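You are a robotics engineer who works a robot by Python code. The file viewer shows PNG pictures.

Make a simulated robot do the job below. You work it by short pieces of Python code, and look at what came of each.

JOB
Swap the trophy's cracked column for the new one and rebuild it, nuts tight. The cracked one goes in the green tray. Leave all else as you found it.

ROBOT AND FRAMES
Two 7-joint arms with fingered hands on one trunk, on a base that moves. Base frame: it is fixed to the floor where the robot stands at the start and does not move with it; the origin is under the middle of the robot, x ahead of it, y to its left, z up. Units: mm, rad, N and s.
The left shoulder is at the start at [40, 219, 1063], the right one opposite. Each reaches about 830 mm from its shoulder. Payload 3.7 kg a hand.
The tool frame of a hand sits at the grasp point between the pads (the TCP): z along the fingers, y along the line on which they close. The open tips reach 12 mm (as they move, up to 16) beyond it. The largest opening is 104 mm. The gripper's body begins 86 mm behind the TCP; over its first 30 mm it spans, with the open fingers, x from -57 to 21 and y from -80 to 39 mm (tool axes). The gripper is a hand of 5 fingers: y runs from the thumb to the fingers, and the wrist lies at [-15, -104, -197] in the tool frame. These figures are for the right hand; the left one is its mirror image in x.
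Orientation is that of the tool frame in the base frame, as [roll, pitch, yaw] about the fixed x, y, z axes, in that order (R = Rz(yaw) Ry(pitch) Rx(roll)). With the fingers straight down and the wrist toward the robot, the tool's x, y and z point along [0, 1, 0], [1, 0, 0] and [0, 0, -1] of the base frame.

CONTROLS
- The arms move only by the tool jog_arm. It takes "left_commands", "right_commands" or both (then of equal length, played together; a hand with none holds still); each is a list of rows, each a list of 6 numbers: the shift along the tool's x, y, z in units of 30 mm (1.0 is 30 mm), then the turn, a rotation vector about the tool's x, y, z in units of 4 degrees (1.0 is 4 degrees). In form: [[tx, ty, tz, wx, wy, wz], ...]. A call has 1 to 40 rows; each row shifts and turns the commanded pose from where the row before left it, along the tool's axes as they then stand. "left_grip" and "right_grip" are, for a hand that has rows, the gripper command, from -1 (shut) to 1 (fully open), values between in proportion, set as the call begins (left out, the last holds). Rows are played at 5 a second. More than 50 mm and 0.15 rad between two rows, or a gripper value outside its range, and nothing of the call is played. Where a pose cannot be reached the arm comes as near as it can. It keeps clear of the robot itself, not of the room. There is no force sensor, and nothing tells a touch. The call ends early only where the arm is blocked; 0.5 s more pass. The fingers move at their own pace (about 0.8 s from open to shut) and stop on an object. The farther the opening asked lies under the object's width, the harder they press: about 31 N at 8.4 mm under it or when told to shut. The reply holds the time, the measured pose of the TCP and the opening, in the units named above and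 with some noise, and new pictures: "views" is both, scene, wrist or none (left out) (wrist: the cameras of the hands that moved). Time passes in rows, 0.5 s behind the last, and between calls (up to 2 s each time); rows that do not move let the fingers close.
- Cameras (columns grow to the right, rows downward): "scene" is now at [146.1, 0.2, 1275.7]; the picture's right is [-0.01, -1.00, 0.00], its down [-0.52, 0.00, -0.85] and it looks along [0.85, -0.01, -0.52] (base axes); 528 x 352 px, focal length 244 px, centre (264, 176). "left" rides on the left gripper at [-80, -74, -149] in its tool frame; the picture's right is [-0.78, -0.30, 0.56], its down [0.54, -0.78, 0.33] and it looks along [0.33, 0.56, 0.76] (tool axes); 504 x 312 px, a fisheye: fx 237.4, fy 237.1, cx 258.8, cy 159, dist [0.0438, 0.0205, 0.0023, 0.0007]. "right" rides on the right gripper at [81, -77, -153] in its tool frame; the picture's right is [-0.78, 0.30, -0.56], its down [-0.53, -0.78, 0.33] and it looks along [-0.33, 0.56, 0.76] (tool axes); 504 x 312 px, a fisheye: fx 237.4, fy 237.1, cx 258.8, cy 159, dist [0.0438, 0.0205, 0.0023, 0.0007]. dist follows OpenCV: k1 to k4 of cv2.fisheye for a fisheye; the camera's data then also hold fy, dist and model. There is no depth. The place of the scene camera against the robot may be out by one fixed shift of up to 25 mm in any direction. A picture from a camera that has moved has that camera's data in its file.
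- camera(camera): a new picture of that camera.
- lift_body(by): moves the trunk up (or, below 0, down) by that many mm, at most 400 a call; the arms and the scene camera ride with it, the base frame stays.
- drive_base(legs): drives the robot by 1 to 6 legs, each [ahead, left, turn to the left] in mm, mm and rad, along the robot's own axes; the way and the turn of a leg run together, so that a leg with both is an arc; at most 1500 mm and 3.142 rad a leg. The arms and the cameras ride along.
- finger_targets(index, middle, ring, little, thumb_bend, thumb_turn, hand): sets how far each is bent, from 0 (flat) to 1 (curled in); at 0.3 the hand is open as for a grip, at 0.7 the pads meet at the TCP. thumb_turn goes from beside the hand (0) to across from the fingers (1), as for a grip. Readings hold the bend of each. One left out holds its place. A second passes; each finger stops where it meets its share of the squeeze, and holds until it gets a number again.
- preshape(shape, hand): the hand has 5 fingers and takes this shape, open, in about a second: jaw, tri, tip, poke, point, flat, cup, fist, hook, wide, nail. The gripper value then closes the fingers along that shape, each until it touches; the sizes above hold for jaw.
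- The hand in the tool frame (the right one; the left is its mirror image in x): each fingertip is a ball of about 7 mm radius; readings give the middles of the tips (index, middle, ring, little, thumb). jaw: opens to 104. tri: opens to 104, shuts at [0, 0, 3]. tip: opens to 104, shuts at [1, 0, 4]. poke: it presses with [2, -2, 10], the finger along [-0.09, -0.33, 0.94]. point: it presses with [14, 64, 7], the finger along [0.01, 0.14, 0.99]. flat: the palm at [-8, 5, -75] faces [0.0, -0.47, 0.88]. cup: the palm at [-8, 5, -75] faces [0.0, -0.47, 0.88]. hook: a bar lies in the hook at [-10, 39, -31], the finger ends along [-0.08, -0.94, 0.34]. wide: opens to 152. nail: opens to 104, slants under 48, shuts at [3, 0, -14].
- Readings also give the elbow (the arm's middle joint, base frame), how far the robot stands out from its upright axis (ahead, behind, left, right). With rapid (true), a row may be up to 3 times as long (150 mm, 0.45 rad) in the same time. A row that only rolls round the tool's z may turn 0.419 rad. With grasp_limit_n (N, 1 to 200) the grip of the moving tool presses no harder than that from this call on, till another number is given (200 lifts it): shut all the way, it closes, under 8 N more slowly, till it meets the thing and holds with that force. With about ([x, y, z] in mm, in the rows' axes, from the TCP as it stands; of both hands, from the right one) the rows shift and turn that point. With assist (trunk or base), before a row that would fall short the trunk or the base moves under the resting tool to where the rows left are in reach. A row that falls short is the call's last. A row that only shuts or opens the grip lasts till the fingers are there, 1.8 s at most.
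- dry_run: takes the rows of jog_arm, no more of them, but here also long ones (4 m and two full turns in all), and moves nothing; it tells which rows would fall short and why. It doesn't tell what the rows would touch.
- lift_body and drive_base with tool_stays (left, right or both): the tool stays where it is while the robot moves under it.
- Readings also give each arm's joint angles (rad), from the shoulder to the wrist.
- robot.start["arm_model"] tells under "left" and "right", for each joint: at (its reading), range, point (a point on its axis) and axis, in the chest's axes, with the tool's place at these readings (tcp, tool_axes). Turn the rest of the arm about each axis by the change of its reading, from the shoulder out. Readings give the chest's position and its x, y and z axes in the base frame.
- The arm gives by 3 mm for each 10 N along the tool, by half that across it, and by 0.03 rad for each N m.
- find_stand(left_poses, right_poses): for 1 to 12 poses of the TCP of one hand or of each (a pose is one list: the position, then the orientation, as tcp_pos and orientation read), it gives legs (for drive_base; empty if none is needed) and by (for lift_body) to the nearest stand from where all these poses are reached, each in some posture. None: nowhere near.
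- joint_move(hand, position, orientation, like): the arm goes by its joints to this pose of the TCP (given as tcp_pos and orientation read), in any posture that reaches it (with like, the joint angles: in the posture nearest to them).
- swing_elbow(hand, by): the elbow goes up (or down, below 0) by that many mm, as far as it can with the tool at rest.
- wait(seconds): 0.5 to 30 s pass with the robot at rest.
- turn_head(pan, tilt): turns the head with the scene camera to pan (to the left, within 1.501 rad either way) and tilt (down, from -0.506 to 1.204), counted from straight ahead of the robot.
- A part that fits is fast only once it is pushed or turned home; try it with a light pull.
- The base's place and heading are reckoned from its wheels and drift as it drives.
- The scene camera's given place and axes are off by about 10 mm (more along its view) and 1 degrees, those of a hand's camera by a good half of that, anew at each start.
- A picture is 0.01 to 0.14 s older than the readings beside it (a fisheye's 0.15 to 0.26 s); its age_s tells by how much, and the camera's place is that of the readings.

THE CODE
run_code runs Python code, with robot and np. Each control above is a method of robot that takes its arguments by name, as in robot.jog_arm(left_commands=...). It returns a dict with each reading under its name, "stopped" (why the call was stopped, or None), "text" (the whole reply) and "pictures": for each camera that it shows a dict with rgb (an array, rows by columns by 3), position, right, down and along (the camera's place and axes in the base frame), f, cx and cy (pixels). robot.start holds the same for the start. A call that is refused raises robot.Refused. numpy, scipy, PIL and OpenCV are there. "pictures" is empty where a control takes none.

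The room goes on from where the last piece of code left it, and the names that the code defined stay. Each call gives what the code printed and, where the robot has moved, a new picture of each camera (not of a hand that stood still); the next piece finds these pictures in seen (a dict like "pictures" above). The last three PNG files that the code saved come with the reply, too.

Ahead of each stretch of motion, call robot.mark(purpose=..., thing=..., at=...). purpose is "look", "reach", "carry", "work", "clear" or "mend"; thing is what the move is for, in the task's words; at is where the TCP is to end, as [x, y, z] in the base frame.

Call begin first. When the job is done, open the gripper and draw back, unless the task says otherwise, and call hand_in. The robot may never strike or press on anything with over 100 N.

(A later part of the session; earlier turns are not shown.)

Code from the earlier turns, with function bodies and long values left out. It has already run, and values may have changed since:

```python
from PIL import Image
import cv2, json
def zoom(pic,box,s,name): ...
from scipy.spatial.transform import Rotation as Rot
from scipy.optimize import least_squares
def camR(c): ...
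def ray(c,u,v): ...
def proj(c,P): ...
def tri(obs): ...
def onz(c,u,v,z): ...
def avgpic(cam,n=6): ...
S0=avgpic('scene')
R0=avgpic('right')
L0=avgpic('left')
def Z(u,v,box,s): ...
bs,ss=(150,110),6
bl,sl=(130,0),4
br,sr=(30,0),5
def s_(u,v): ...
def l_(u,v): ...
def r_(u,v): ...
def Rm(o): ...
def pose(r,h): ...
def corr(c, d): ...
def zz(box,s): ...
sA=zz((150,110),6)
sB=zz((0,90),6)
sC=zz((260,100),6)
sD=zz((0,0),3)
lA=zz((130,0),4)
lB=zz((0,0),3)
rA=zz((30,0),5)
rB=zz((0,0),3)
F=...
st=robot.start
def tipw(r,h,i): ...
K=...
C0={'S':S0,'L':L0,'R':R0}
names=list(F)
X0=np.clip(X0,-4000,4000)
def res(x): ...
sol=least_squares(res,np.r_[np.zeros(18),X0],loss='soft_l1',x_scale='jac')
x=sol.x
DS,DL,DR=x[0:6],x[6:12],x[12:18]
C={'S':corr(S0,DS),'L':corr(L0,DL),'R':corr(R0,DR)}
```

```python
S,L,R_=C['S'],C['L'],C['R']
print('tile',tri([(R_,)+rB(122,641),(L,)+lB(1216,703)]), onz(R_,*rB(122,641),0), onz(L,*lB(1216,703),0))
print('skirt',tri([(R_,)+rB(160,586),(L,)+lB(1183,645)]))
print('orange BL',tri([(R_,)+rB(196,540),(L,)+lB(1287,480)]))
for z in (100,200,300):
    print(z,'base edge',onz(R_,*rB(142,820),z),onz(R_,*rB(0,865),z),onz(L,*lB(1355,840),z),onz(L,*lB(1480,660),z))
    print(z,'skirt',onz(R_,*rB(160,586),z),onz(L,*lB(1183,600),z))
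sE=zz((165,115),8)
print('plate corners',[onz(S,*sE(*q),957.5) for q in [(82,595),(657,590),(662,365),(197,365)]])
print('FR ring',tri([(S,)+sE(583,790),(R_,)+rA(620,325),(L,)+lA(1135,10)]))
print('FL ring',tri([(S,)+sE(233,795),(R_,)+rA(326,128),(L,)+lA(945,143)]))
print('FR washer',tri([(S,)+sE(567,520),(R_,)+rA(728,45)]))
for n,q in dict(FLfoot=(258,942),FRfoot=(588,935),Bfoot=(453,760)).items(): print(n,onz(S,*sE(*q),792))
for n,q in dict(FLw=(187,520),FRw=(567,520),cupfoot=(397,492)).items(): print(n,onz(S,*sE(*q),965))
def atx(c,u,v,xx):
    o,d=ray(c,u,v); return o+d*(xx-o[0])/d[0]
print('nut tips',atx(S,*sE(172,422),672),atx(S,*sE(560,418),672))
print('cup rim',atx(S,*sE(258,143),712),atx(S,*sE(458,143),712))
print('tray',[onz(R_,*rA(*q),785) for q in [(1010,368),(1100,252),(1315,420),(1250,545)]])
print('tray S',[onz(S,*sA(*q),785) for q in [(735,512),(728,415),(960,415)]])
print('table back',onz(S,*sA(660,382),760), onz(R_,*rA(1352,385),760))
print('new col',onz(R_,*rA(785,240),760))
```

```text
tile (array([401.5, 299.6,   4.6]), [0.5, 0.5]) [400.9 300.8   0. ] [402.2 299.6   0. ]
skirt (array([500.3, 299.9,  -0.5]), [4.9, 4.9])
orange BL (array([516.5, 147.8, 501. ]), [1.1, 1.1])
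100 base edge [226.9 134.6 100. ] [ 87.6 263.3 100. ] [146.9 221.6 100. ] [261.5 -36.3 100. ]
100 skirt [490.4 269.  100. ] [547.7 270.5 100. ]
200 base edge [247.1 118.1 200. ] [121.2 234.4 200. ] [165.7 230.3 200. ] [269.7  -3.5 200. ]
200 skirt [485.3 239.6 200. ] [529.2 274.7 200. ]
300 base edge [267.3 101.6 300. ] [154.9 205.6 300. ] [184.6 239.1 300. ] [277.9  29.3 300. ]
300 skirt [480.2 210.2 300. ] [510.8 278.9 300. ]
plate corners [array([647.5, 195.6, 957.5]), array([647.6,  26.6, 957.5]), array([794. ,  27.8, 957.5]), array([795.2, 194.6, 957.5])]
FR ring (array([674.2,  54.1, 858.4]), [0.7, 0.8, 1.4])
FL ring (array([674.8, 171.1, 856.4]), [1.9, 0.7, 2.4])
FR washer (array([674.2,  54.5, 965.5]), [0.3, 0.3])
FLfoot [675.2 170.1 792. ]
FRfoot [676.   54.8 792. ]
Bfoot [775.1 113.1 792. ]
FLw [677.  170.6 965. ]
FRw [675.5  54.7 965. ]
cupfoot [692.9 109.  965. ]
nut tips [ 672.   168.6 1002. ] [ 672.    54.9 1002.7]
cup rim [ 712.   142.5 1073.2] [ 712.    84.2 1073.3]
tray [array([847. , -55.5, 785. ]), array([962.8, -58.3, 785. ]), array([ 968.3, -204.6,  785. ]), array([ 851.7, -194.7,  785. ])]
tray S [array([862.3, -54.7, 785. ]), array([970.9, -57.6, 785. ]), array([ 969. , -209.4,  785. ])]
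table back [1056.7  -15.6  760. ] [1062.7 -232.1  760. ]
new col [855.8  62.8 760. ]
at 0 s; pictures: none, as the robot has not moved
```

```python
import time
AM=robot.start['arm_model']
def rotax(a,t):
    a=np.array(a,float); a/=np.linalg.norm(a); Kx=np.array([[0,-a[2],a[1]],[a[2],0,-a[0]],[-a[1],a[0],0]])
    return np.eye(3)+np.sin(t)*Kx+(1-np.cos(t))*Kx@Kx
def fk(h,q,full=False):
    m=AM[h]; R=np.eye(3); t=np.zeros(3); pts=[];axs=[]
    for i in range(7):
        P=np.array(m['point'][i]); pts.append(R@P+t); axs.append(R@np.array(m['axis'][i]))
        Ri=rotax(m['axis'][i],q[i]-m['at'][i]); t=t+R@(P-Ri@P); R=R@Ri
    p=R@np.array(m['tcp'])+t; Rt=R@np.array(m['tool_axes']).T
    return (p,Rt,np.array(pts),np.array(axs)) if full else (p,Rt)
def ik(h,p,R,q0,it=60):
    q=np.array(q0,float); rg=np.array(AM[h]['range']); mid=rg.mean(1); half=(rg[:,1]-rg[:,0])/2
    for k in range(it):
        pp,RR,pts,axs=fk(h,q,True)
        e=np.r_[(p-pp)/200,Rot.from_matrix(R@RR.T).as_rotvec()]
        if np.linalg.norm(e)<1e-3 and k>3: break
        J=np.vstack([np.cross(axs,pp-pts).T/200,axs.T])
        Ji=J.T@np.linalg.inv(J@J.T+1e-3*np.eye(6))
        n=np.linalg.norm(e); 
        if n>0.5: e=e*0.5/n
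        g=-0.3*((q-mid)/half)**7
        q=np.clip(q+Ji@e+(np.eye(7)-Ji@J)@g,rg[:,0]+0.02,rg[:,1]-0.02)
    pp,RR=fk(h,q)
    return q,np.linalg.norm(p-pp)+200*np.linalg.norm(Rot.from_matrix(R@RR.T).as_rotvec())
def Rz(a): return rotax([0,0,1],a)
RD=np.array([[0,1,0],[1,0,0],[0,0,-1.]])
def ori(h,yaw,lean=0,tilt=0):
    # yaw deg: direction of the fingers' side (tool y) from base x; lean deg: hand leans to its little finger's side
    s=1 if h=='right' else -1
    return Rz(np.radians(yaw))@RD@rotax([0,1,0],s*np.radians(lean))@rotax([1,0,0],np.radians(tilt))
def wrist(h,p,R): return np.array(p)+R@np.array([-15 if h=='right' else 15,-104,-197])
print(wrist('right',[0,0,0],ori('right',0,30)),wrist('left',[0,0,0],ori('left',0,30)))
def sweep(h,stand,poses,q0=None):
    x,y,th,zc=stand; Rc=Rz(np.radians(th)); o=np.array([x,y,zc]); q=np.array(AM[h]['at']) if q0 is None else q0; out=[]
    for p,R in poses:
        q,e=ik(h,Rc.T@(np.array(p,float)-o),Rc.T@R,q); out.append((q.copy(),e))
    return out
NFL,NFR,NB=np.array([675,171,980.]),np.array([675,54.5,980.]),np.array([775,113,980.])
def show(h,stand,poses,lab):
    o=sweep(h,stand,poses)
    print(' ',lab,'err',[int(e) for q,e in o],'elbow',np.round([q[3] for q,e in o],2).tolist(),'j6',np.round([q[5] for q,e in o],2).tolist())
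for stand in [(175,113,0,1100),(175,90,20,1100),(175,90,30,1100),(175,90,20,1180)]:
    print(stand)
    show('right',stand,[(NFR,ori('right',-30+d,14)) for d in (60,30,0,-30,-60)],'FR r')
    show('right',stand,[(NB,ori('right',90+d,14)) for d in (-60,-30,0,30,60)],'B r')
    show('left',stand,[(NFL,ori('left',30+d,14)) for d in (-60,-30,0,30,60)],'FL l')
    show('left',stand,[(NB,ori('left',-90+d,14)) for d in (60,30,0,-30,-60)],'B l')
```

```text
[-104.  -111.5  163.1] [-104.   111.5  163.1]
(175, 113, 0, 1100)
  FR r err [0, 0, 0, 0, 0] elbow [1.8, 1.95, 1.93, 1.74, 1.44] j6 [1.32, 1.48, 1.68, 1.72, 1.81]
  B r err [0, 133, 285, 451, 637] elbow [1.24, 0.76, 0.44, 1.37, 1.82] j6 [1.23, 1.39, 1.68, 1.83, 1.8]
  FL l err [0, 0, 0, 0, 0] elbow [1.8, 1.95, 1.93, 1.75, 1.45] j6 [-1.52, -1.66, -1.77, -1.78, -1.8]
  B l err [0, 0, 47, 230, 313] elbow [1.25, 0.82, 0.59, 1.36, 1.66] j6 [-1.39, -1.46, -1.65, -1.73, -1.75]
(175, 90, 20, 1100)
  FR r err [0, 0, 0, 0, 0] elbow [2.1, 2.22, 2.19, 2.0, 1.74] j6 [1.34, 1.63, 1.8, 1.81, 1.85]
  B r err [0, 55, 225, 386, 470] elbow [1.63, 1.33, 0.76, 0.24, 0.6] j6 [1.3, 1.35, 1.69, 1.92, 1.99]
  FL l err [0, 0, 0, 0, 0] elbow [1.44, 1.64, 1.65, 1.47, 1.12] j6 [-1.4, -1.47, -1.72, -1.78, -1.87]
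  B l err [0, 45, 468, 405, 613] elbow [0.66, 0.16, 1.86, 1.52, 2.07] j6 [-1.23, -1.43, -1.14, -1.19, -0.81]
(175, 90, 30, 1100)
  FR r err [0, 0, 0, 0, 0] elbow [2.23, 2.36, 2.33, 2.16, 1.91] j6 [1.24, 1.64, 1.91, 1.88, 1.89]
  B r err [0, 36, 185, 379, 579] elbow [1.79, 1.52, 1.1, 0.24, 0.05] j6 [1.3, 1.35, 1.71, 1.97, 1.99]
  FL l err [0, 0, 0, 0, 92] elbow [1.23, 1.47, 1.49, 1.3, 0.93] j6 [-1.34, -1.35, -1.58, -1.78, -1.8]
  B l err [118, 122, 232, 345, 413] elbow [0.29, 0.72, 0.83, 0.87, 0.79] j6 [-1.16, -1.33, -1.63, -1.84, -1.96]
(175, 90, 20, 1180)
  FR r err [0, 0, 0, 0, 0] elbow [2.12, 2.25, 2.21, 2.03, 1.76] j6 [1.14, 1.5, 1.78, 1.78, 1.83]
  B r err [0, 69, 246, 383, 489] elbow [1.65, 1.35, 0.76, 0.61, 0.41] j6 [1.13, 1.19, 1.59, 1.79, 1.99]
  FL l err [0, 0, 0, 0, 0] elbow [1.47, 1.66, 1.67, 1.49, 1.15] j6 [-1.31, -1.41, -1.71, -1.84, -1.91]
  B l err [0, 65, 327, 332, 443] elbow [0.71, 0.56, 1.28, 1.41, 1.53] j6 [-1.14, -1.29, -1.49, -1.69, -1.74]
at 0 s; pictures: none, as the robot has not moved
```

```python
rng=np.random.default_rng(0)
def ikm(h,stand,p,R,n=8):
    x,y,th,zc=stand; Rc=Rz(np.radians(th)); o=np.array([x,y,zc]); rg=np.array(AM[h]['range']); best=None
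    for i in range(n):
        q0=np.array(AM[h]['at']) if i==0 else rng.uniform(rg[:,0]*0.8,rg[:,1]*0.8)
        q,e=ik(h,Rc.T@(np.array(p,float)-o),Rc.T@R,q0,80)
        if best is None or e<best[1]-1: best=(q,e)
        if e<1: break
    return best
for stand in [(175,90,20,1100),(175,30,30,1150)]:
    print(stand)
    for yaw in (-30,0,30,45,60,75,90,105,120):
        o=sweep('right',stand,[(NB,ori('right',y_,12)) for y_ in np.linspace(0,yaw,6)])
        q,e=o[-1]; q2,e2=ikm('right',stand,NB,ori('right',yaw,12))
        print(yaw,int(e),np.round(q,2).tolist(),'|',int(e2),np.round(q2,2).tolist())
```

```text
(175, 90, 20, 1100)
-30 0 [1.8, 0.61, -1.67, 1.68, -2.05, 1.65, -1.17] | 0 [1.71, 0.61, -1.54, 1.68, -2.12, 1.71, -1.2]
0 0 [1.65, 0.78, -1.45, 1.75, -2.07, 1.39, -1.74] | 0 [1.42, 0.73, -1.14, 1.75, -2.2, 1.55, -1.83]
30 0 [1.55, 0.84, -1.32, 1.63, -1.8, 1.17, -2.44] | 0 [1.36, 0.79, -1.04, 1.63, -1.91, 1.32, -2.48]
45 0 [1.52, 0.82, -1.27, 1.52, -1.6, 1.16, -2.83] | 0 [1.37, 0.78, -1.03, 1.52, -1.72, 1.28, -2.84]
60 52 [1.4, 0.73, -1.04, 1.36, -1.53, 1.32, -2.98] | 0 [2.11, -0.37, 2.27, 1.36, -1.51, -1.4, -1.51]
75 135 [1.37, 0.6, -0.89, 1.14, -1.51, 1.51, -2.98] | 0 [1.97, -0.34, 2.09, 1.18, -1.44, -1.64, -1.61]
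90 221 [1.45, 0.46, -0.9, 0.82, -1.46, 1.67, -2.98] | 0 [1.29, 0.38, -0.47, 0.96, 1.34, -1.85, -0.71]
105 349 [1.64, 0.18, -1.05, 0.14, -1.4, 1.82, -2.98] | 0 [1.48, 0.38, -0.87, 0.68, 1.68, -1.83, -1.03]
120 418 [1.69, 0.06, -1.12, 0.05, -1.4, 1.94, -2.98] | 125 [1.79, 0.15, -2.55, 0.21, -2.84, -1.89, -1.62]
(175, 30, 30, 1150)
-30 0 [1.71, 0.69, -1.7, 1.73, -2.12, 1.68, -1.01] | 0 [1.64, 0.69, -1.61, 1.73, -2.17, 1.72, -1.04]
0 0 [1.55, 0.87, -1.49, 1.83, -2.2, 1.41, -1.56] | 0 [1.32, 0.84, -1.17, 1.83, -2.3, 1.54, -1.67]
30 0 [1.46, 0.97, -1.36, 1.74, -1.95, 1.11, -2.25] | 0 [1.24, 0.92, -1.06, 1.74, -2.04, 1.24, -2.31]
45 0 [1.44, 0.97, -1.32, 1.64, -1.73, 1.05, -2.66] | 0 [1.24, 0.92, -1.04, 1.64, -1.83, 1.18, -2.69]
60 20 [1.35, 0.92, -1.18, 1.5, -1.55, 1.13, -2.98] | 0 [0.89, 0.48, -0.2, 1.5, 0.99, -1.7, -0.09]
75 107 [1.22, 0.78, -0.89, 1.32, -1.54, 1.36, -2.98] | 0 [2.01, 0.79, -2.25, 1.34, -0.63, 0.82, 2.54]
90 188 [1.26, 0.64, -0.83, 1.07, -1.5, 1.55, -2.98] | 0 [1.13, 0.57, -0.53, 1.15, 1.43, -1.69, -0.6]
105 280 [1.4, 0.48, -0.92, 0.7, -1.45, 1.69, -2.98] | 0 [1.24, 0.51, -0.64, 0.93, 1.52, -1.79, -0.9]
120 345 [1.48, 0.39, -1.03, 0.5, -1.38, 1.81, -2.98] | 0 [1.81, -0.06, 2.26, 0.67, 1.39, 1.83, 1.2]
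at 0 s; pictures: none, as the robot has not moved
```

```python
qflip=np.array([1.2,0.6,-0.8,1.6,1.1,-1.6,0.6])
def chain(h,stand,p,yaws,lean,q0,tilt=0):
    o=sweep(h,stand,[(p,ori(h,y_,lean,tilt)) for y_ in yaws],q0); return o
def line(lab,yaws,o):
    print('  ',lab,' '.join(f"{y}:{'ok' if e<1 else int(e)}({q[3]:.1f},{q[5]:.1f},{q[6]:.1f})" for y,(q,e) in zip(yaws,o)))
for stand in [(175,60,20,1150),(175,40,30,1150),(175,0,30,1150),(175,0,30,1220),(175,-30,25,1200)]:
    print(stand)
    ys=[30,50,70,90,105,120,135]; line('B r',ys,chain('right',stand,NB,ys,12,qflip))
    ys=[30,0,-30,-50,-70,-90]; line('FR r',ys,chain('right',stand,NFR,ys,12,qflip))
    ys=[-30,0,30,50,70,90]; line('FL l',ys,chain('left',stand,NFL,ys,12,None))
    ys=[0,-20,-45]; line('red r',ys,chain('right',stand,[675,171,835],ys,50,qflip))
    ys=[45,20,0]; line('new r',ys,chain('right',stand,[870,75,805],ys,50,qflip))
    ys=[20,0,-20]; line('tray r',ys,chain('right',stand,[910,-130,810],ys,50,qflip))
    ys=[0,-20,-45]; line('cup l',ys,chain('left',stand,[708,113,1050],ys,0,None))
```

```text
(175, 60, 20, 1150)
   B r 30:ok(1.6,-1.4,0.6) 50:ok(1.5,-1.3,0.2) 70:ok(1.2,-1.4,-0.3) 90:ok(0.9,-1.6,-0.7) 105:ok(0.6,-1.7,-1.1) 120:13(0.4,-1.8,-1.4) 135:91(0.7,-1.9,-1.5)
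   FR r 30:ok(2.1,-1.4,0.8) 0:ok(2.2,-1.7,1.5) -30:ok(2.1,-1.8,2.2) -50:ok(2.0,-1.8,2.7) -70:ok(1.8,-1.8,2.9) -90:23(1.7,-1.6,3.0)
   FL l -30:ok(1.5,-1.4,0.2) 0:ok(1.7,-1.5,0.9) 30:ok(1.7,-1.7,1.5) 50:ok(1.6,-1.8,2.0) 70:ok(1.4,-1.8,2.4) 90:ok(1.2,-1.9,2.6)
   red r 0:ok(1.9,-0.8,1.6) -20:ok(2.0,-1.1,1.8) -45:ok(1.9,-1.4,2.0)
   new r 45:866(1.6,-1.0,0.1) 20:661(1.7,-0.8,0.6) 0:590(1.9,-0.7,1.3)
   tray r 20:696(1.2,-1.2,0.0) 0:525(1.4,-0.6,0.2) -20:454(1.6,-0.4,1.3)
   cup l 0:ok(1.4,-1.5,0.9) -20:ok(1.3,-1.4,0.6) -45:ok(1.2,-1.3,0.0)
(175, 40, 30, 1150)
   B r 30:ok(1.8,-1.4,0.7) 50:ok(1.6,-1.3,0.3) 70:ok(1.4,-1.4,-0.2) 90:ok(1.2,-1.5,-0.6) 105:ok(1.0,-1.7,-0.9) 120:ok(0.7,-1.8,-1.2) 135:ok(0.4,-2.0,-1.6)
   FR r 30:ok(2.2,-1.4,1.0) 0:ok(2.3,-1.8,1.6) -30:ok(2.2,-1.9,2.4) -50:ok(2.1,-1.9,2.8) -70:14(1.9,-1.7,3.0) -90:46(1.8,-1.6,3.0)
   FL l -30:ok(1.3,-1.3,0.1) 0:ok(1.5,-1.3,0.8) 30:ok(1.5,-1.6,1.4) 50:ok(1.5,-1.8,1.8) 70:ok(1.3,-1.8,2.2) 90:ok(1.0,-1.9,2.4)
   red r 0:ok(2.0,-0.9,1.8) -20:ok(2.1,-1.2,1.9) -45:ok(2.0,-1.5,2.1)
   new r 45:1255(0.1,-2.0,-3.0) 20:1185(0.1,-2.0,-3.0) 0:1163(0.1,-2.0,-2.7)
   tray r 20:20(0.1,-1.3,-0.7) 0:1275(0.1,2.0,3.0) -20:1253(0.1,1.6,3.0)
   cup l 0:ok(1.2,-1.4,0.8) -20:ok(1.2,-1.3,0.4) -45:ok(1.0,-1.2,-0.2)
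(175, 0, 30, 1150)
   B r 30:ok(1.7,-1.4,0.8) 50:ok(1.5,-1.3,0.3) 70:ok(1.3,-1.4,-0.2) 90:ok(1.1,-1.5,-0.6) 105:ok(0.8,-1.6,-0.9) 120:ok(0.5,-1.8,-1.3) 135:27(0.5,-1.9,-1.4)
   FR r 30:ok(2.2,-1.5,1.0) 0:ok(2.2,-1.8,1.6) -30:ok(2.1,-1.9,2.4) -50:ok(2.0,-1.9,2.8) -70:10(1.8,-1.7,3.0) -90:38(1.6,-1.6,3.0)
   FL l -30:ok(1.3,-1.3,0.0) 0:ok(1.5,-1.3,0.7) 30:ok(1.6,-1.6,1.4) 50:ok(1.5,-1.8,1.7) 70:ok(1.3,-1.8,2.1) 90:ok(1.1,-1.9,2.4)
   red r 0:ok(2.0,-0.9,1.8) -20:ok(2.0,-1.2,1.9) -45:ok(1.8,-1.5,2.1)
   new r 45:1295(0.1,-2.0,-3.0) 20:1236(0.1,-2.0,-3.0) 0:1205(0.1,-2.0,-2.8)
   tray r 20:ok(0.3,-1.2,-0.6) 0:ok(1.0,-0.7,0.1) -20:ok(1.4,-0.4,1.3)
   cup l 0:ok(1.2,-1.4,0.8) -20:ok(1.2,-1.3,0.4) -45:ok(1.0,-1.3,-0.2)
(175, 0, 30, 1220)
   B r 30:ok(1.7,-1.3,0.8) 50:ok(1.5,-1.2,0.3) 70:ok(1.3,-1.2,-0.2) 90:ok(1.1,-1.4,-0.7) 105:ok(0.8,-1.6,-1.0) 120:ok(0.5,-1.7,-1.4) 135:142(0.1,-1.9,-2.0)
   FR r 30:ok(2.2,-1.3,1.0) 0:ok(2.2,-1.7,1.6) -30:ok(2.1,-1.9,2.4) -50:ok(2.0,-1.9,2.8) -70:31(1.8,-1.8,3.0) -90:63(1.6,-1.5,3.0)
   FL l -30:ok(1.2,-1.3,-0.1) 0:ok(1.5,-1.3,0.7) 30:ok(1.6,-1.5,1.3) 50:ok(1.5,-1.7,1.6) 70:ok(1.3,-1.9,1.9) 90:ok(1.1,-2.0,2.3)
   red r 0:ok(1.8,-0.7,1.7) -20:ok(1.8,-1.0,1.9) -45:ok(1.7,-1.2,2.2)
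   new r 45:1224(0.1,-2.0,-3.0) 20:1165(0.1,-2.0,-2.8) 0:1146(0.1,-2.0,-2.5)
   tray r 20:526(1.0,-0.9,-0.3) 0:400(1.2,-0.4,-0.1) -20:454(1.6,0.2,-0.3)
   cup l 0:ok(1.3,-1.4,0.8) -20:ok(1.2,-1.2,0.4) -45:ok(1.1,-1.2,-0.3)
(175, -30, 25, 1200)
   B r 30:ok(1.5,-1.3,0.7) 50:ok(1.4,-1.2,0.3) 70:ok(1.2,-1.3,-0.2) 90:ok(0.8,-1.4,-0.7) 105:ok(0.5,-1.6,-1.1) 120:130(0.1,-1.8,-1.7) 135:284(1.9,-1.5,-0.7)
   FR r 30:ok(2.0,-1.4,1.0) 0:ok(2.1,-1.8,1.6) -30:ok(2.0,-1.9,2.4) -50:ok(1.8,-1.9,2.8) -70:8(1.6,-1.7,3.0) -90:37(1.4,-1.6,3.0)
   FL l -30:ok(1.3,-1.3,-0.1) 0:ok(1.6,-1.3,0.7) 30:ok(1.7,-1.6,1.3) 50:ok(1.6,-1.8,1.6) 70:ok(1.5,-2.0,1.9) 90:ok(1.3,-1.9,2.5)
   red r 0:ok(1.7,-0.8,1.7) -20:ok(1.7,-1.0,1.9) -45:ok(1.5,-1.3,2.2)
   new r 45:871(1.6,-0.7,0.1) 20:663(1.7,-0.7,0.8) 0:599(1.8,-0.7,1.5)
   tray r 20:921(1.6,-1.6,-1.7) 0:493(1.4,-0.4,0.4) -20:438(1.6,-0.4,1.8)
   cup l 0:ok(1.4,-1.5,0.8) -20:ok(1.4,-1.3,0.4) -45:ok(1.2,-1.3,-0.2)
at 0 s; pictures: none, as the robot has not moved
```

```python
def warp(c,P):
    sh=P.shape[:2]; uv=proj(c,P.reshape(-1,3)).reshape(*sh,2).astype(np.float32)
    return cv2.remap(c['rgb'],uv[...,0],uv[...,1],cv2.INTER_CUBIC)
def topview(c,z,xr,yr,res=1.0):
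    xs=np.arange(xr[1],xr[0],-res); ys=np.arange(yr[1],yr[0],-res)
    X,Y=np.meshgrid(xs,ys,indexing='ij'); return warp(c,np.dstack([X,Y,np.full_like(X,z)]))
rows=[]
for z in (300,380,460):
    rows.append(np.hstack([topview(c,z,(400,640),(-250,450),1.0) for c in (L,R_)]))
Image.fromarray(np.vstack(rows)).save('z1.png')
for z in (150,250):
    print(z,[onz(R_,*rB(*q),z)[:2] for q in [(0,865),(60,838),(142,820),(215,830),(280,862),(345,930)]])
    print(z,[onz(L,*lB(*q),z)[:2] for q in [(1370,930),(1355,840),(1375,760),(1420,700),(1480,660)]])
```

```text
150 [array([104.4, 248.8]), array([168.7, 201.6]), array([237. , 126.3]), array([269.7,  44.2]), array([272.1, -42.2]), array([ 229.8, -148.4])]
150 [array([ 47.7, 257. ]), array([156.3, 225.9]), array([230.8, 158.5]), array([265.1,  72.3]), array([265.6, -19.9])]
250 [array([138.1, 220. ]), array([195.8, 177.5]), array([257.2, 109.9]), array([286.7,  36.1]), array([288.8, -41.6]), array([ 250.7, -137.1])]
250 [array([ 77.1, 262.7]), array([175.2, 234.7]), array([242.4, 173.8]), array([273.3,  96.1]), array([273.8,  12.9])]
at 0 s; pictures: z1.png
```

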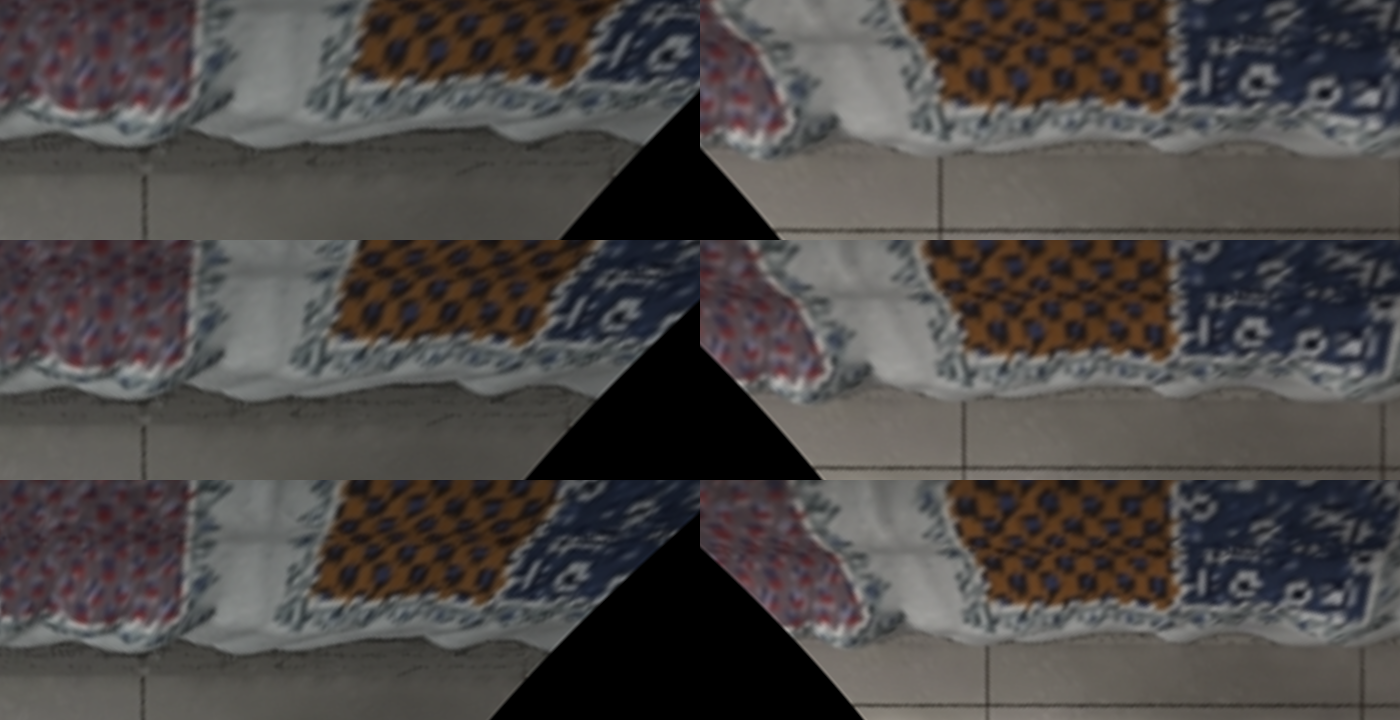

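```python
stand=(160,40,25,1150)
Rs=Rz(np.radians(25))
Pw=np.array([785,55,1135.]); Rw=ori('right',60,12)
Pr=Rs.T@(Pw-np.array([160,40,0])); Rr=Rs.T@Rw
qf,e=ik('right',Pr-np.array([0,0,1150]),Rr,qflip); print(Pr,np.round(qf,2).tolist(),e)
q0=np.array(AM['right']['at'])
for s in np.linspace(0,1,11):
    p_,R__,pts,_=fk('right',q0+(qf-q0)*s,True); print(round(s,1),p_+[0,0,1150],p_+R__@np.array([81,-77,-153])+[0,0,1150],pts[3]+[0,0,1150])
for st_ in [stand]:
    ys=[30,50,70,90,105,120]; line('B r',ys,chain('right',st_,NB,ys,12,qflip))
    ys=[30,0,-30,-50,-70]; line('FR r',ys,chain('right',st_,NFR,ys,12,qflip))
    ys=[-30,0,30,50,70,90]; line('FL l',ys,chain('left',st_,NFL,ys,12,None))
    ys=[0,-20,-45]; line('red r',ys,chain('right',st_,[675,171,835],ys,50,qflip))
    ys=[-20,0,10]; line('new r',ys,chain('right',st_,[870,75,805],ys,50,np.array([1.2,0.6,-0.8,1.6,1.1,-0.6,1.2])))
```

```text
[ 572.8 -250.5 1135. ] [1.49, 0.68, -0.73, 1.18, 1.48, -1.66, -0.09] 0.08427719081776364
0.0 [ 510.6 -117.4 1074.8] [ 433.3  -36.6 1227.8] [ 314.6 -377.2 1137.6]
0.1 [ 486.6  -28.5 1103.9] [ 440.1  -41.3 1287.1] [ 312.7 -380.6 1138.4]
0.2 [ 464.5   31.1 1189.5] [ 466.2  -76.9 1345.1] [ 310.8 -383.9 1139.2]
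0.3 [ 472.    36.  1307.8] [ 509.5 -136.3 1377.1] [ 308.8 -387.2 1140. ]
0.4 [ 520.3  -19.7 1413.7] [ 555.7 -200.3 1368.8] [ 306.7 -390.6 1140.8]
0.5 [ 597.5 -116.1 1463.3] [ 586.4 -247.  1326.7] [ 304.6 -393.9 1141.6]
0.6 [ 674.9 -216.4 1437.4] [ 590.7 -264.6 1274.6] [ 302.4 -397.2 1142.4]
0.7 [ 721.3 -284.1 1351.1] [ 570.3 -258.1 1239.7] [ 300.2 -400.5 1143.1]
0.8 [ 717.4 -302.1 1245.3] [ 537.2 -244.2 1236.7] [ 298.  -403.7 1143.9]
0.9 [ 662.5 -280.6 1164.6] [ 505.2 -240.6 1262.4] [ 295.7 -407.  1144.6]
1.0 [ 572.8 -250.6 1135. ] [ 482.5 -255.9 1301.5] [ 293.3 -410.2 1145.3]
   B r 30:ok(1.6,-1.4,0.6) 50:ok(1.4,-1.3,0.2) 70:ok(1.2,-1.4,-0.3) 90:ok(0.9,-1.6,-0.7) 105:ok(0.6,-1.7,-1.1) 120:17(0.5,-1.8,-1.3)
   FR r 30:ok(2.1,-1.4,0.9) 0:ok(2.2,-1.8,1.5) -30:ok(2.1,-1.9,2.3) -50:ok(2.0,-1.9,2.7) -70:ok(1.8,-1.8,2.9)
   FL l -30:ok(1.3,-1.3,0.1) 0:ok(1.5,-1.4,0.8) 30:ok(1.6,-1.6,1.4) 50:ok(1.5,-1.8,1.8) 70:ok(1.3,-1.8,2.2) 90:ok(1.0,-1.9,2.4)
   red r 0:ok(1.9,-0.9,1.6) -20:ok(2.0,-1.1,1.8) -45:ok(1.9,-1.4,2.0)
   new r -20:ok(1.4,-0.6,1.8) 0:ok(1.2,-0.2,1.0) 10:ok(1.0,-0.4,-0.0)
at 0 s; pictures: none, as the robot has not moved
```

```python
last={}
def upd(r):
    global last
    last=r
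    if r.get('stopped'): print('STOPPED:',r['stopped'])
    return r
def eul(R): return Rot.from_matrix(R).as_euler('xyz').tolist()
def brief(r,hs=('left','right')):
    for h in hs:
        print(h,r[h+'_tcp_pos'],r[h+'_orientation'],'w',r[h+'_grip_width'],'q',r[h+'_joint angles'])
    print('t',r['t'],'base',r['robot x, y, heading'],'chest',r['chest position'])
robot.mark(purpose='reach',thing='rear nut of the trophy',at=Pw.tolist())
r=upd(robot.lift_body(by=87)); brief(r)
try:
    r=upd(robot.joint_move(hand='right',position=Pr.tolist(),orientation=eul(Rr),like=qf.tolist())); print(r['text'])
except robot.Refused as e: print('refused',e)
```

```text
left [437.0, 398.5, 1102.8] [-3.138, 0.003, 1.573] w 103.7 q [0.918, 1.192, -0.194, 1.937, 1.26, -1.787, 0.422]
right [512.6, -114.0, 1072.1] [-3.141, 0.001, 1.572] w 103.5 q [1.48, 0.571, -1.054, 1.864, -2.14, 1.785, -2.073]
t 1.6 base [0.9, -0.3, 0.001] chest [2.6, 0.8, 1151.1]
t: 7.7
left_tcp_pos: [435.7, 398.4, 1102.3]
left_orientation: [-3.138, 0.003, 1.573]
left_grip_width: 103.7
left_shape: jaw
left_bend: [0.3, 0.3, 0.3, 0.3, 0.3, 0.97]
left_fingertips: [[-5.9, 58.1, 2.1], [10.5, 59.3, 3.9], [27.7, 60.8, -0.3], [42.9, 57.4, -19.5], [-0.3, -59.8, 1.9]]
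left_joint angles: [0.937, 1.187, -0.199, 1.932, 1.26, -1.798, 0.421]
left_elbow: [149.6, 514.1, 1093.7]
right_tcp_pos: [573.3, -250.1, 1134.1]
right_orientation: [3.141, -0.209, 2.177]
right_grip_width: 103.9
right_shape: jaw
right_bend: [0.3, 0.3, 0.3, 0.3, 0.3, 0.97]
right_fingertips: [[5.7, 57.6, 2.8], [-11.3, 59.3, 4.5], [-28.6, 58.8, -0.4], [-43.3, 57.4, -18.6], [0.3, -58.8, 2.4]]
right_joint angles: [1.513, 0.707, -0.77, 1.197, 1.513, -1.642, -0.077]
right_elbow: [291.7, -415.5, 1144.2]
trunk travel left (down, up): [-387.0, 84.0]
robot x, y, heading: [0.9, -0.3, 0.001]
stands out: [656.0, 353.0, 587.0, 490.0]
chest position: [1.5, -0.6, 1148.0]
chest axes: [[1.0, 0.0, -0.0021], [0.0, 1.0, -0.0005], [0.0021, 0.0005, 1.0]]
head pan, tilt: [-0.01, 0.548]
at 8 s; pictures: scene, right, left
```

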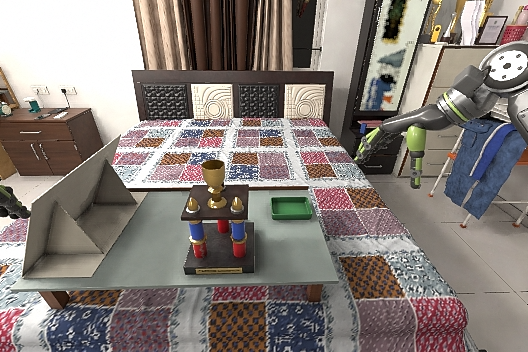

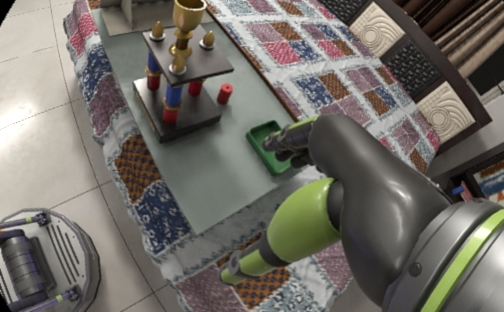

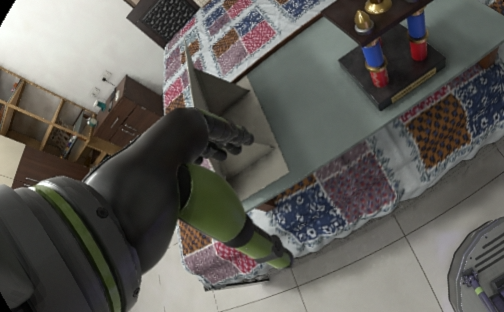

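```python
S1=avgpic('scene'); R1=avgpic('right'); L1=avgpic('left'); r1=robot.camera(camera='scene'); print(r1.keys()); print(r1['right_tcp_pos'] if 'right_tcp_pos' in r1 else None)
zoom(R1,(110,0,310,190),7,'z1.png'); zoom(L1,(310,0,480,130),8,'z2.png'); zoom(S1,(165,145,345,295),8,'z3.png')
```

```text
dict_keys(['stopped', 'text', 'taken', 'pictures'])
None
at 8 s; pictures: z1.png, z2.png, z3.png
```

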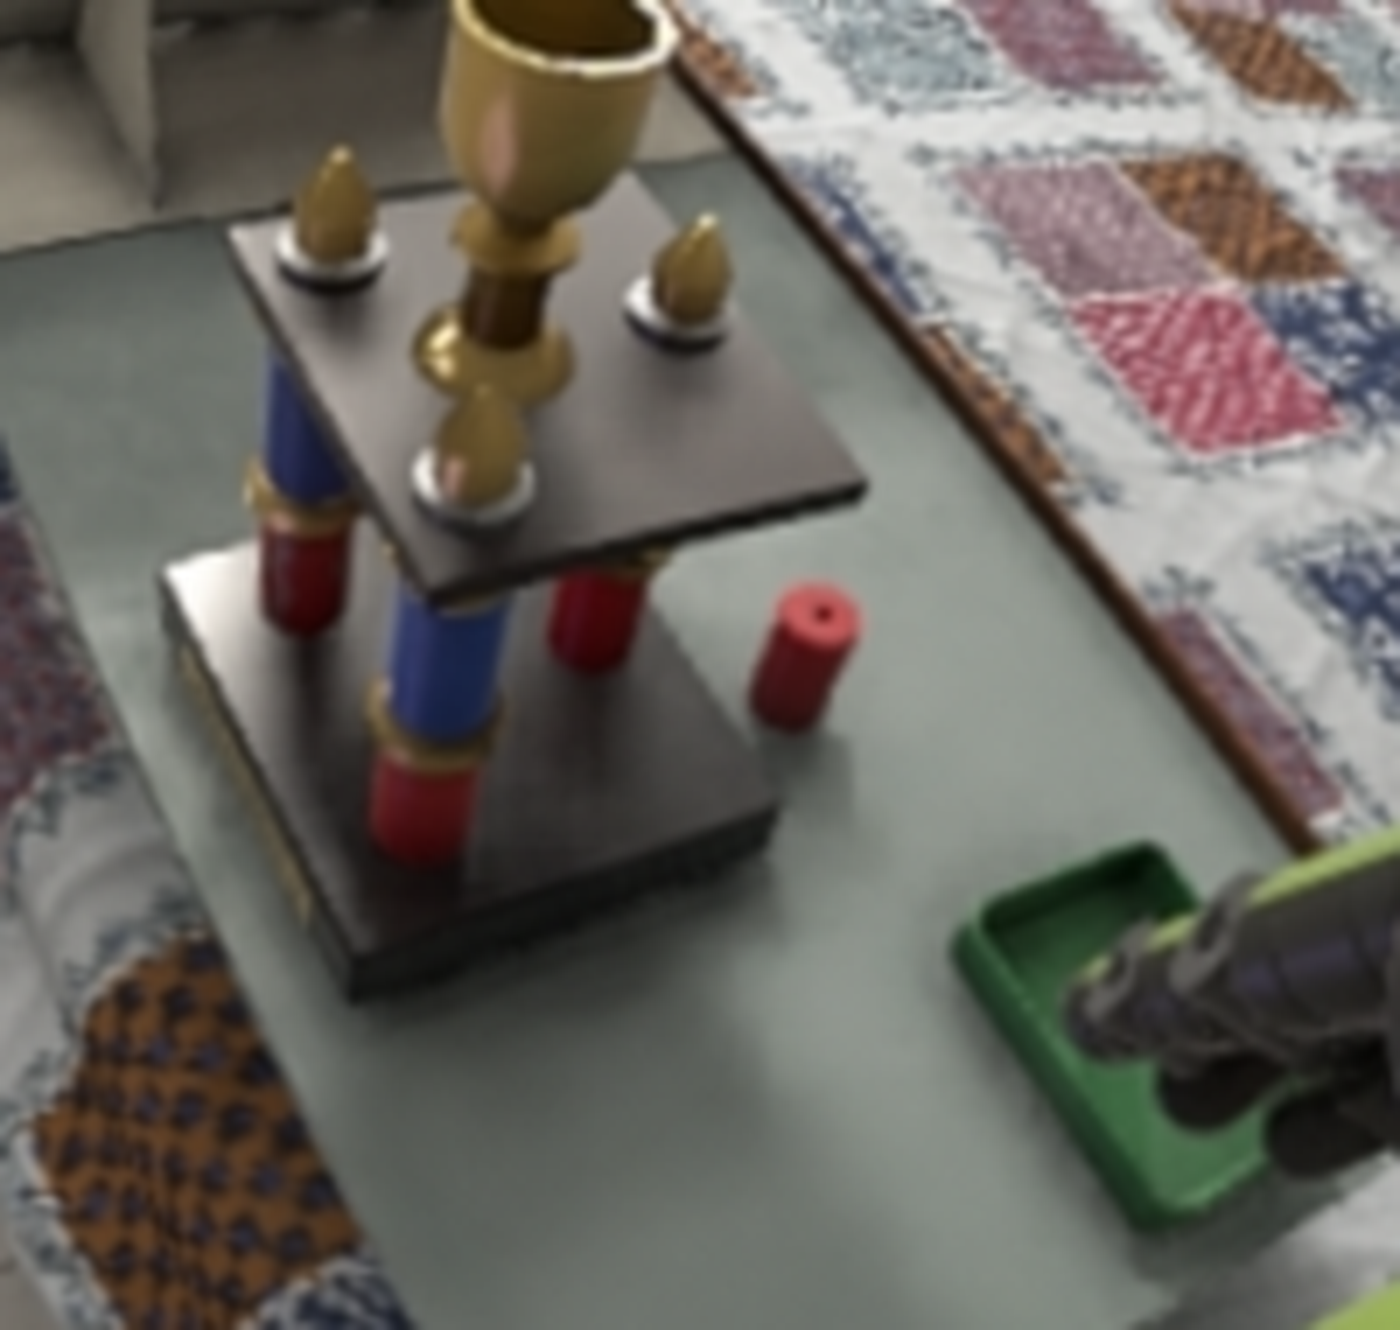

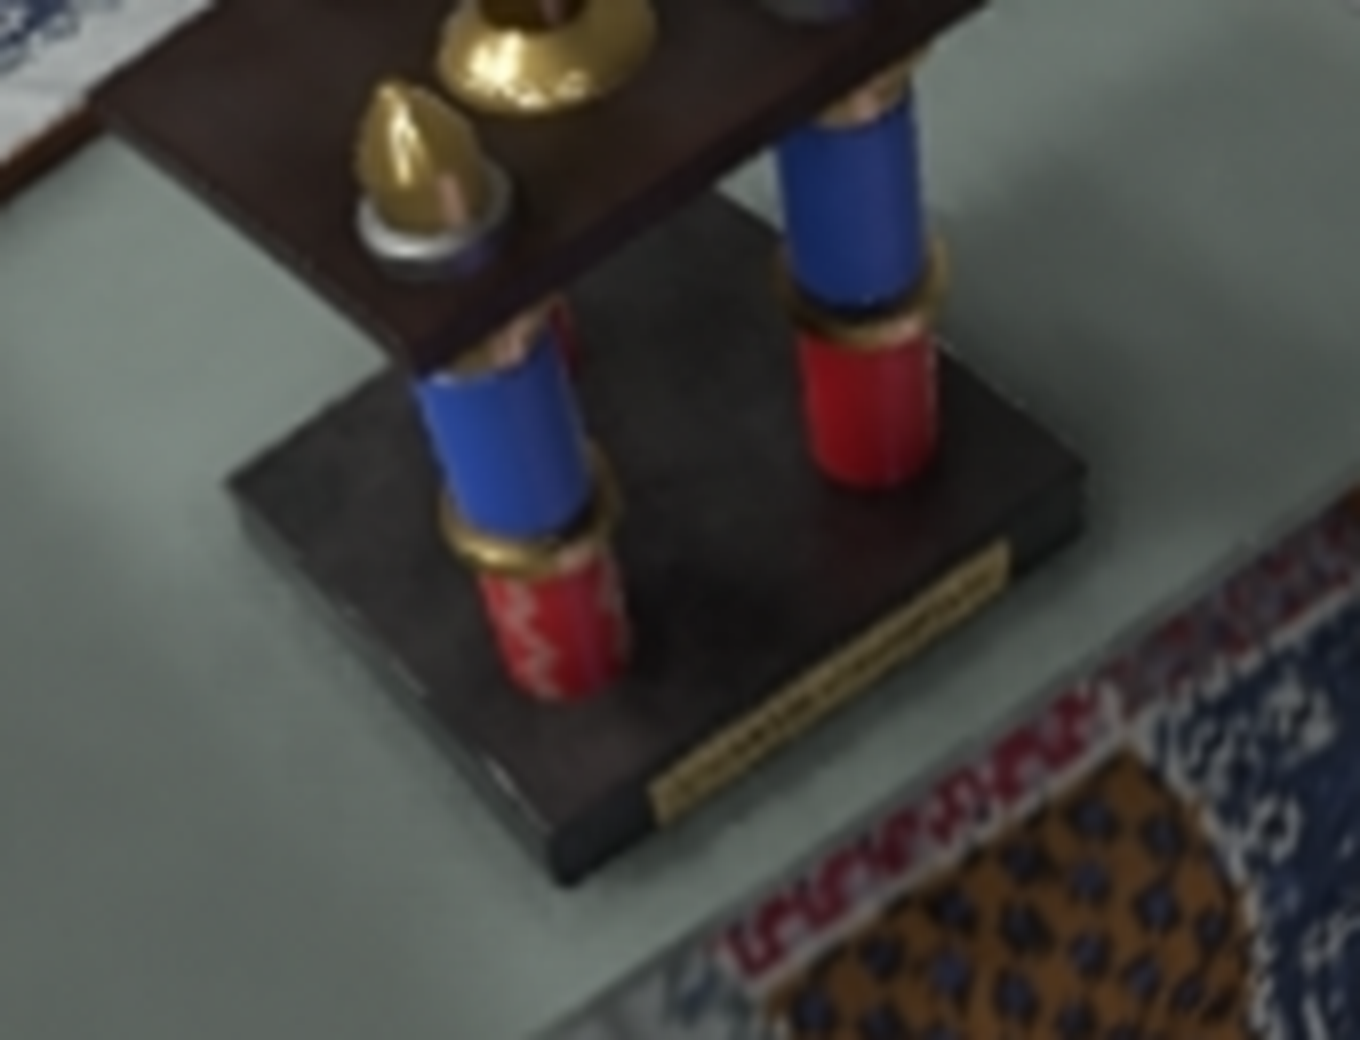

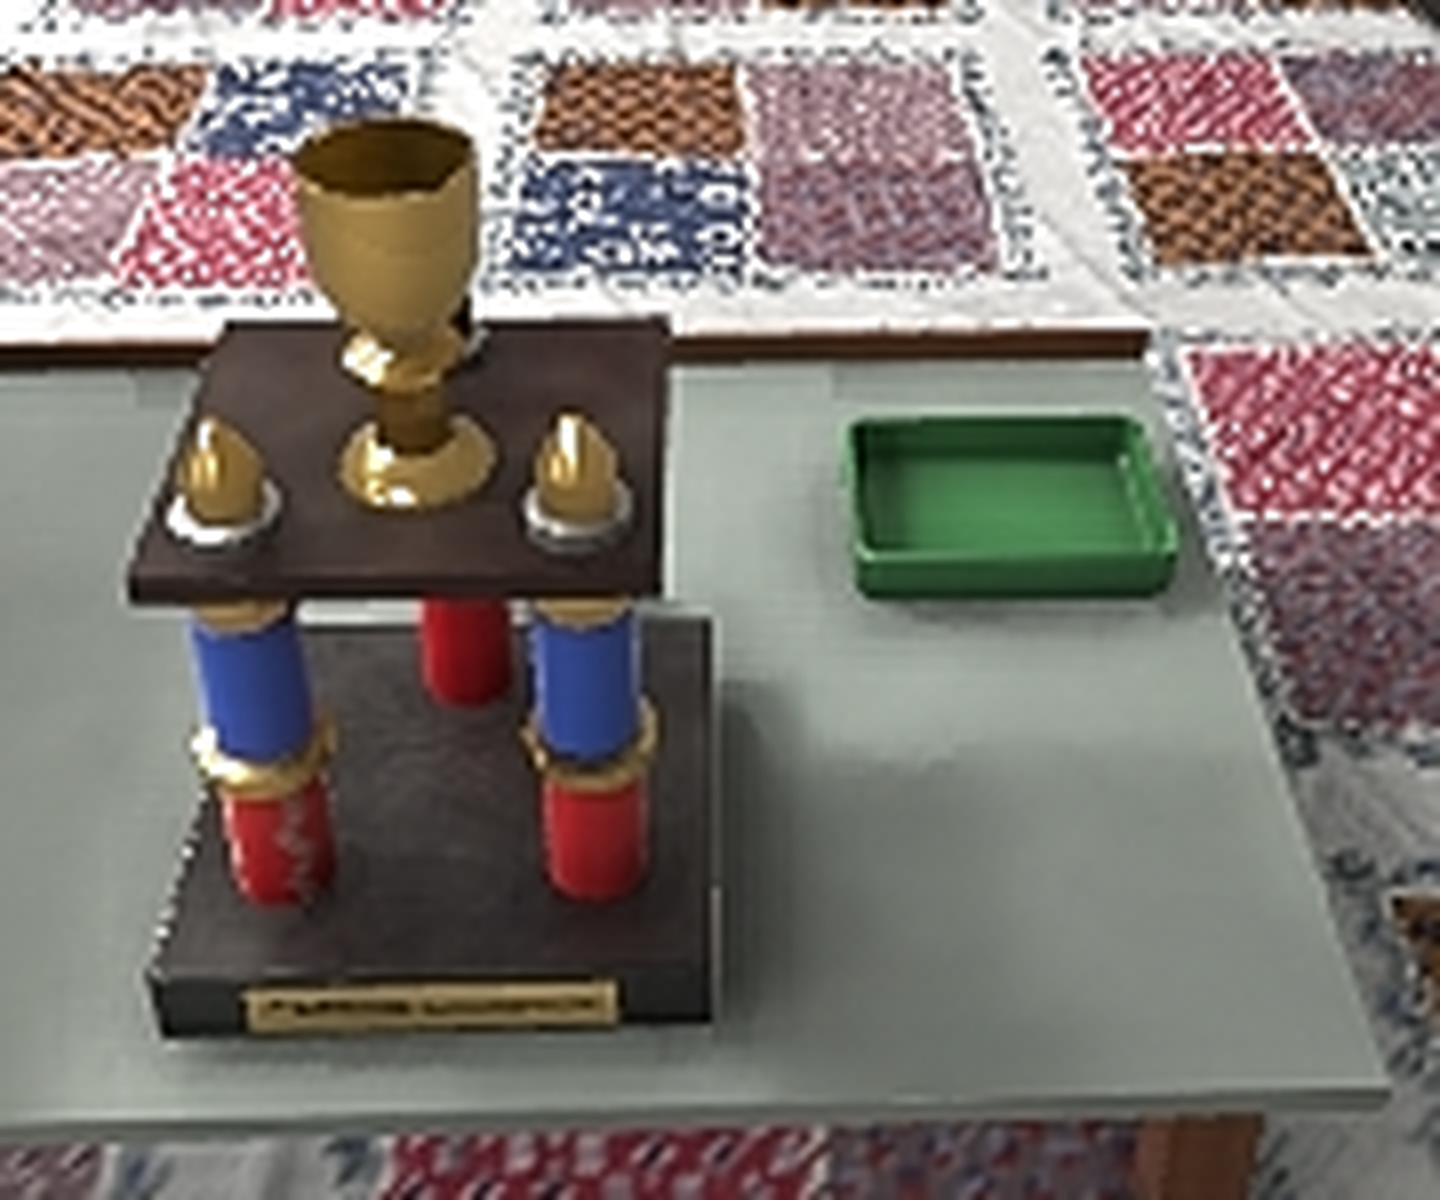

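```python
r1_=zz((110,0),7); l1_=zz((310,0),8); s1_=zz((165,145),8)
PICS={'S':S0,'L':L0,'R':R0,'S1':S1,'L1':L1,'R1':R1}
def add(n,**kw): F.setdefault(n,{}).update(kw)
add('bFLt',S1=s1_(148,975),L1=l1_(552,828),R1=r1_(162,573))
add('bFLb',S1=s1_(165,1038),L1=l1_(567,888))
add('bFRt',S1=s1_(713,965),L1=l1_(1086,466),R1=r1_(352,958))
add('bFRb',S1=s1_(711,1022),L1=l1_(1083,525),R1=r1_(351,1003))
add('bBRt',S1=s1_(712,620),R1=r1_(778,800))
add('bBLt',L1=l1_(226,484))
add('pFRt',S1=s1_(663,572),R1=r1_(432,590))
add('pFLt',S1=s1_(129,577),R1=r1_(229,231),L1=l1_(410,342),S=sE(82,595))
add('pBLt',S1=s1_(228,322),R1=r1_(632,173),L1=l1_(88,93),S=sE(197,365))
add('pBRt',S1=s1_(670,318),R1=r1_(867,483),S=sE(662,365))
add('tipFL',S1=s1_(212,417),R1=r1_(341,148),L1=l1_(386,80),S=sE(172,422))
add('tipFR',S1=s1_(570,414),R1=r1_(484,383),S=sE(560,418))
add('tabFR',S1=s1_(1388,1088))
add('plqTL',S1=s1_(246,985),L1=l1_(649,787)); add('plqTR',S1=s1_(619,980),L1=l1_(1008,540))
F.pop('orTL');F.pop('orTR')
names=list(F)
X0=np.concatenate([tri([(corr(PICS[c],{'S':DS,'L':DL,'R':DR}[c[0]]),)+F[n][c] for c in F[n]])[0] for n in names])
def res(x):
    d={'S':x[0:6],'L':x[6:12],'R':x[12:18]}; C={k:corr(PICS[k],d[k[0]]) for k in PICS}; r=[]
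    for i,n in enumerate(names):
        for c in F[n]: r+=list((proj(C[c],x[18+3*i:21+3*i])-F[n][c])/0.6)
    for c,P,uv in K: r+=list((proj(C[c],P)-uv)/1.5)
    r+=list(x[0:3]/15)+list(x[3:6]/0.015)+list(x[6:9]/[5,5,9])+list(x[9:12]/0.009)+list(x[12:15]/[5,5,9])+list(x[15:18]/0.009)
    return np.array(r)
sol=least_squares(res,np.r_[DS,DL,DR,X0],loss='soft_l1',x_scale='jac'); x=sol.x
for k,i in (('S',0),('L',6),('R',12)): print(k,x[i:i+3],np.round(np.degrees(x[i+3:i+6]),2).tolist())
DS,DL,DR=x[0:6].copy(),x[6:12].copy(),x[12:18].copy()
C={k:corr(PICS[k],{'S':DS,'L':DL,'R':DR}[k[0]]) for k in PICS}
PT={n:x[18+3*i:21+3*i].copy() for i,n in enumerate(names)}
for n in names: print(n,PT[n],{c:round(float(np.linalg.norm(proj(C[c],PT[n])-F[n][c])),1) for c in F[n]})
for c,P,uv in K: print(c,proj(C[c],P)-uv)
print('new col top', onz(C['R1'],*r1_(821,613),822), onz(C['R1'],*r1_(786,703),762))
```

```text
S [ -9.8 -15.9   9.1] [0.29, 1.88, 0.37]
L [  2.3   7.  -18.3] [-0.11, -0.19, 0.2]
R [ 6.2 -2.1 -1.9] [-0.33, -0.56, -0.12]
bFLt [622.8 206.6 799.5] {'S': 0.7, 'L': 1.9, 'R': 0.7, 'S1': 0.8, 'L1': 0.4, 'R1': 0.7}
bFLb [621.8 207.6 769.4] {'S': 0.5, 'L': 0.8, 'R': 0.1, 'S1': 0.4, 'L1': 0.3}
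bFRt [622.3  13.8 797.1] {'S': 0.4, 'L': 0.8, 'R': 0.2, 'S1': 0.7, 'L1': 0.5, 'R1': 0.2}
bFRb [623.3  12.9 767.3] {'S': 0.2, 'L': 0.7, 'R': 0.5, 'S1': 0.3, 'L1': 1.0, 'R1': 0.5}
bBRt [797.8  12.  800.8] {'S': 0.2, 'R': 0.3, 'S1': 0.3, 'R1': 0.5}
bBLt [803.5 207.3 796.1] {'L': 0.3, 'R': 0.1, 'L1': 0.2}
pFRt [644.5  26.5 959.8] {'S': 0.3, 'R': 0.2, 'S1': 0.1, 'R1': 0.2}
tabFR [ 591.6 -225.4  761.6] {'S': 0.3, 'R': 0.1, 'S1': 0.4}
stFR [625.5 470.7 764.3] {'S': 0.3, 'L': 0.3}
stBR [1046.1  462.9  762.9] {'S': 0.2, 'L': 0.1}
stTop [1051.3  506.1 1025.3] {'S': 0.0, 'L': 0.0}
gus [965.9 478.3 765.3] {'S': 0.1, 'L': 0.1}
gusT [956.6 532.6 969.1] {'S': 0.2, 'L': 0.2}
night [2988.6 1834.3  589.6] {'S': 0.3, 'L': 0.4}
plug [2835.3 1947.1  806.5] {'S': 0.2, 'L': 0.3}
headL [2731.4 1165.9 1020.3] {'S': 0.1, 'L': 0.1}
swirl [3791.6 -758.7  413. ] {'S': 0.5, 'R': 0.4}
plqTL [620.8 175.1 794.6] {'S': 0.5, 'L': 0.9, 'R': 0.8, 'S1': 0.4, 'L1': 0.7}
plqTR [621.   46.  792.3] {'S': 0.6, 'L': 0.6, 'R': 0.5, 'S1': 0.3, 'L1': 0.7}
yel [ 3041.1 -1911.4  1410.6] {'S': 0.1, 'R': 0.1}
pFLt [643.  193.8 962.5] {'S1': 0.1, 'R1': 0.1, 'L1': 0.2, 'S': 0.4}
pBLt [790.5 193.2 961.4] {'S1': 0.2, 'R1': 0.6, 'L1': 0.3, 'S': 0.3}
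pBRt [792.4  27.1 959.4] {'S1': 0.4, 'R1': 0.2, 'S': 0.5}
tipFL [ 667.8  167.5 1005.5] {'S1': 0.3, 'R1': 0.5, 'L1': 0.4, 'S': 0.1}
tipFR [ 666.7   54.5 1005.8] {'S1': 0.2, 'R1': 0.1, 'S': 0.1}
S [ 0.2 -2.6]
S [ 0.5 -0.8]
S [-1.   0.8]
R [-0.9 -3.1]
R [1.1 1.1]
R [ 0.  -0.5]
R [0.2 1.1]
L [ 0.2 -0.6]
L [-0.5  1. ]
L [ 0.3 -0.6]
L [0.4 0.2]
new col top [852.2  78.3 822. ] [853.7  78.5 762. ]
at 8 s; pictures: none, as the robot has not moved
```

```python
robot.mark(purpose='reach',thing='rear nut of the trophy',at=Pw.tolist())
r=upd(robot.drive_base(legs=[[166,5,0.436]])); brief(r); print(r['stands out'])
r=upd(robot.turn_head(pan=-0.25,tilt=0.85)); print(r['head pan, tilt'])
```

```text
left [392.6, 580.9, 1102.5] [-3.139, 0.001, 1.996] w 103.7 q [0.937, 1.189, -0.199, 1.932, 1.262, -1.799, 0.421]
right [786.0, 48.1, 1135.5] [3.14, -0.212, 2.604] w 103.9 q [1.513, 0.709, -0.77, 1.199, 1.513, -1.644, -0.075]
t 10.0 base [162.3, 37.7, 0.423] chest [162.3, 41.3, 1148.7]
[656.0, 353.0, 587.0, 491.0]
[-0.25, 0.852]
at 11 s; pictures: scene, right, left
```

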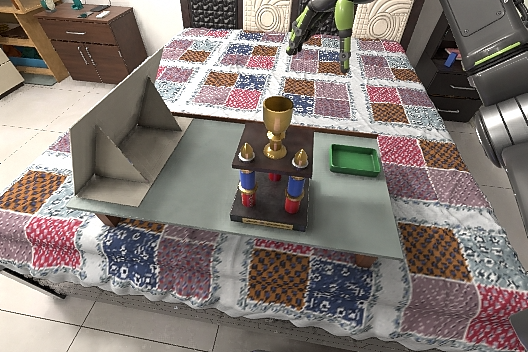

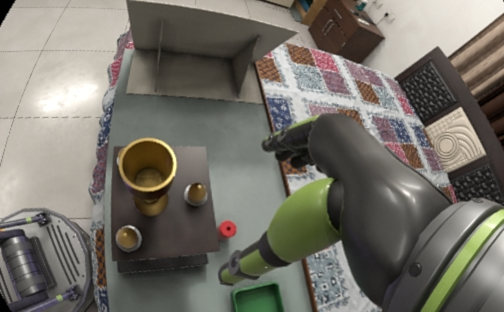

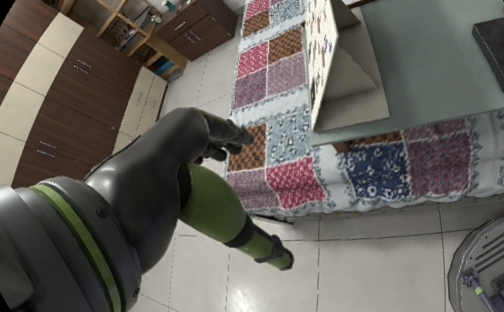

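```python
S2=avgpic('scene'); R2=avgpic('right'); L2=avgpic('left'); rS2=last
zoom(R2,(100,125,260,285),8,'z1.png'); zoom(S2,(215,85,345,240),8,'z2.png'); zoom(S2,(270,0,400,90),8,'z3.png')
print(S2['position'],S2['along'])
```

```text
[ 283.6   67.9 1326.1] [ 0.6  0.1 -0.8]
at 11 s; pictures: z1.png, z2.png, z3.png
```

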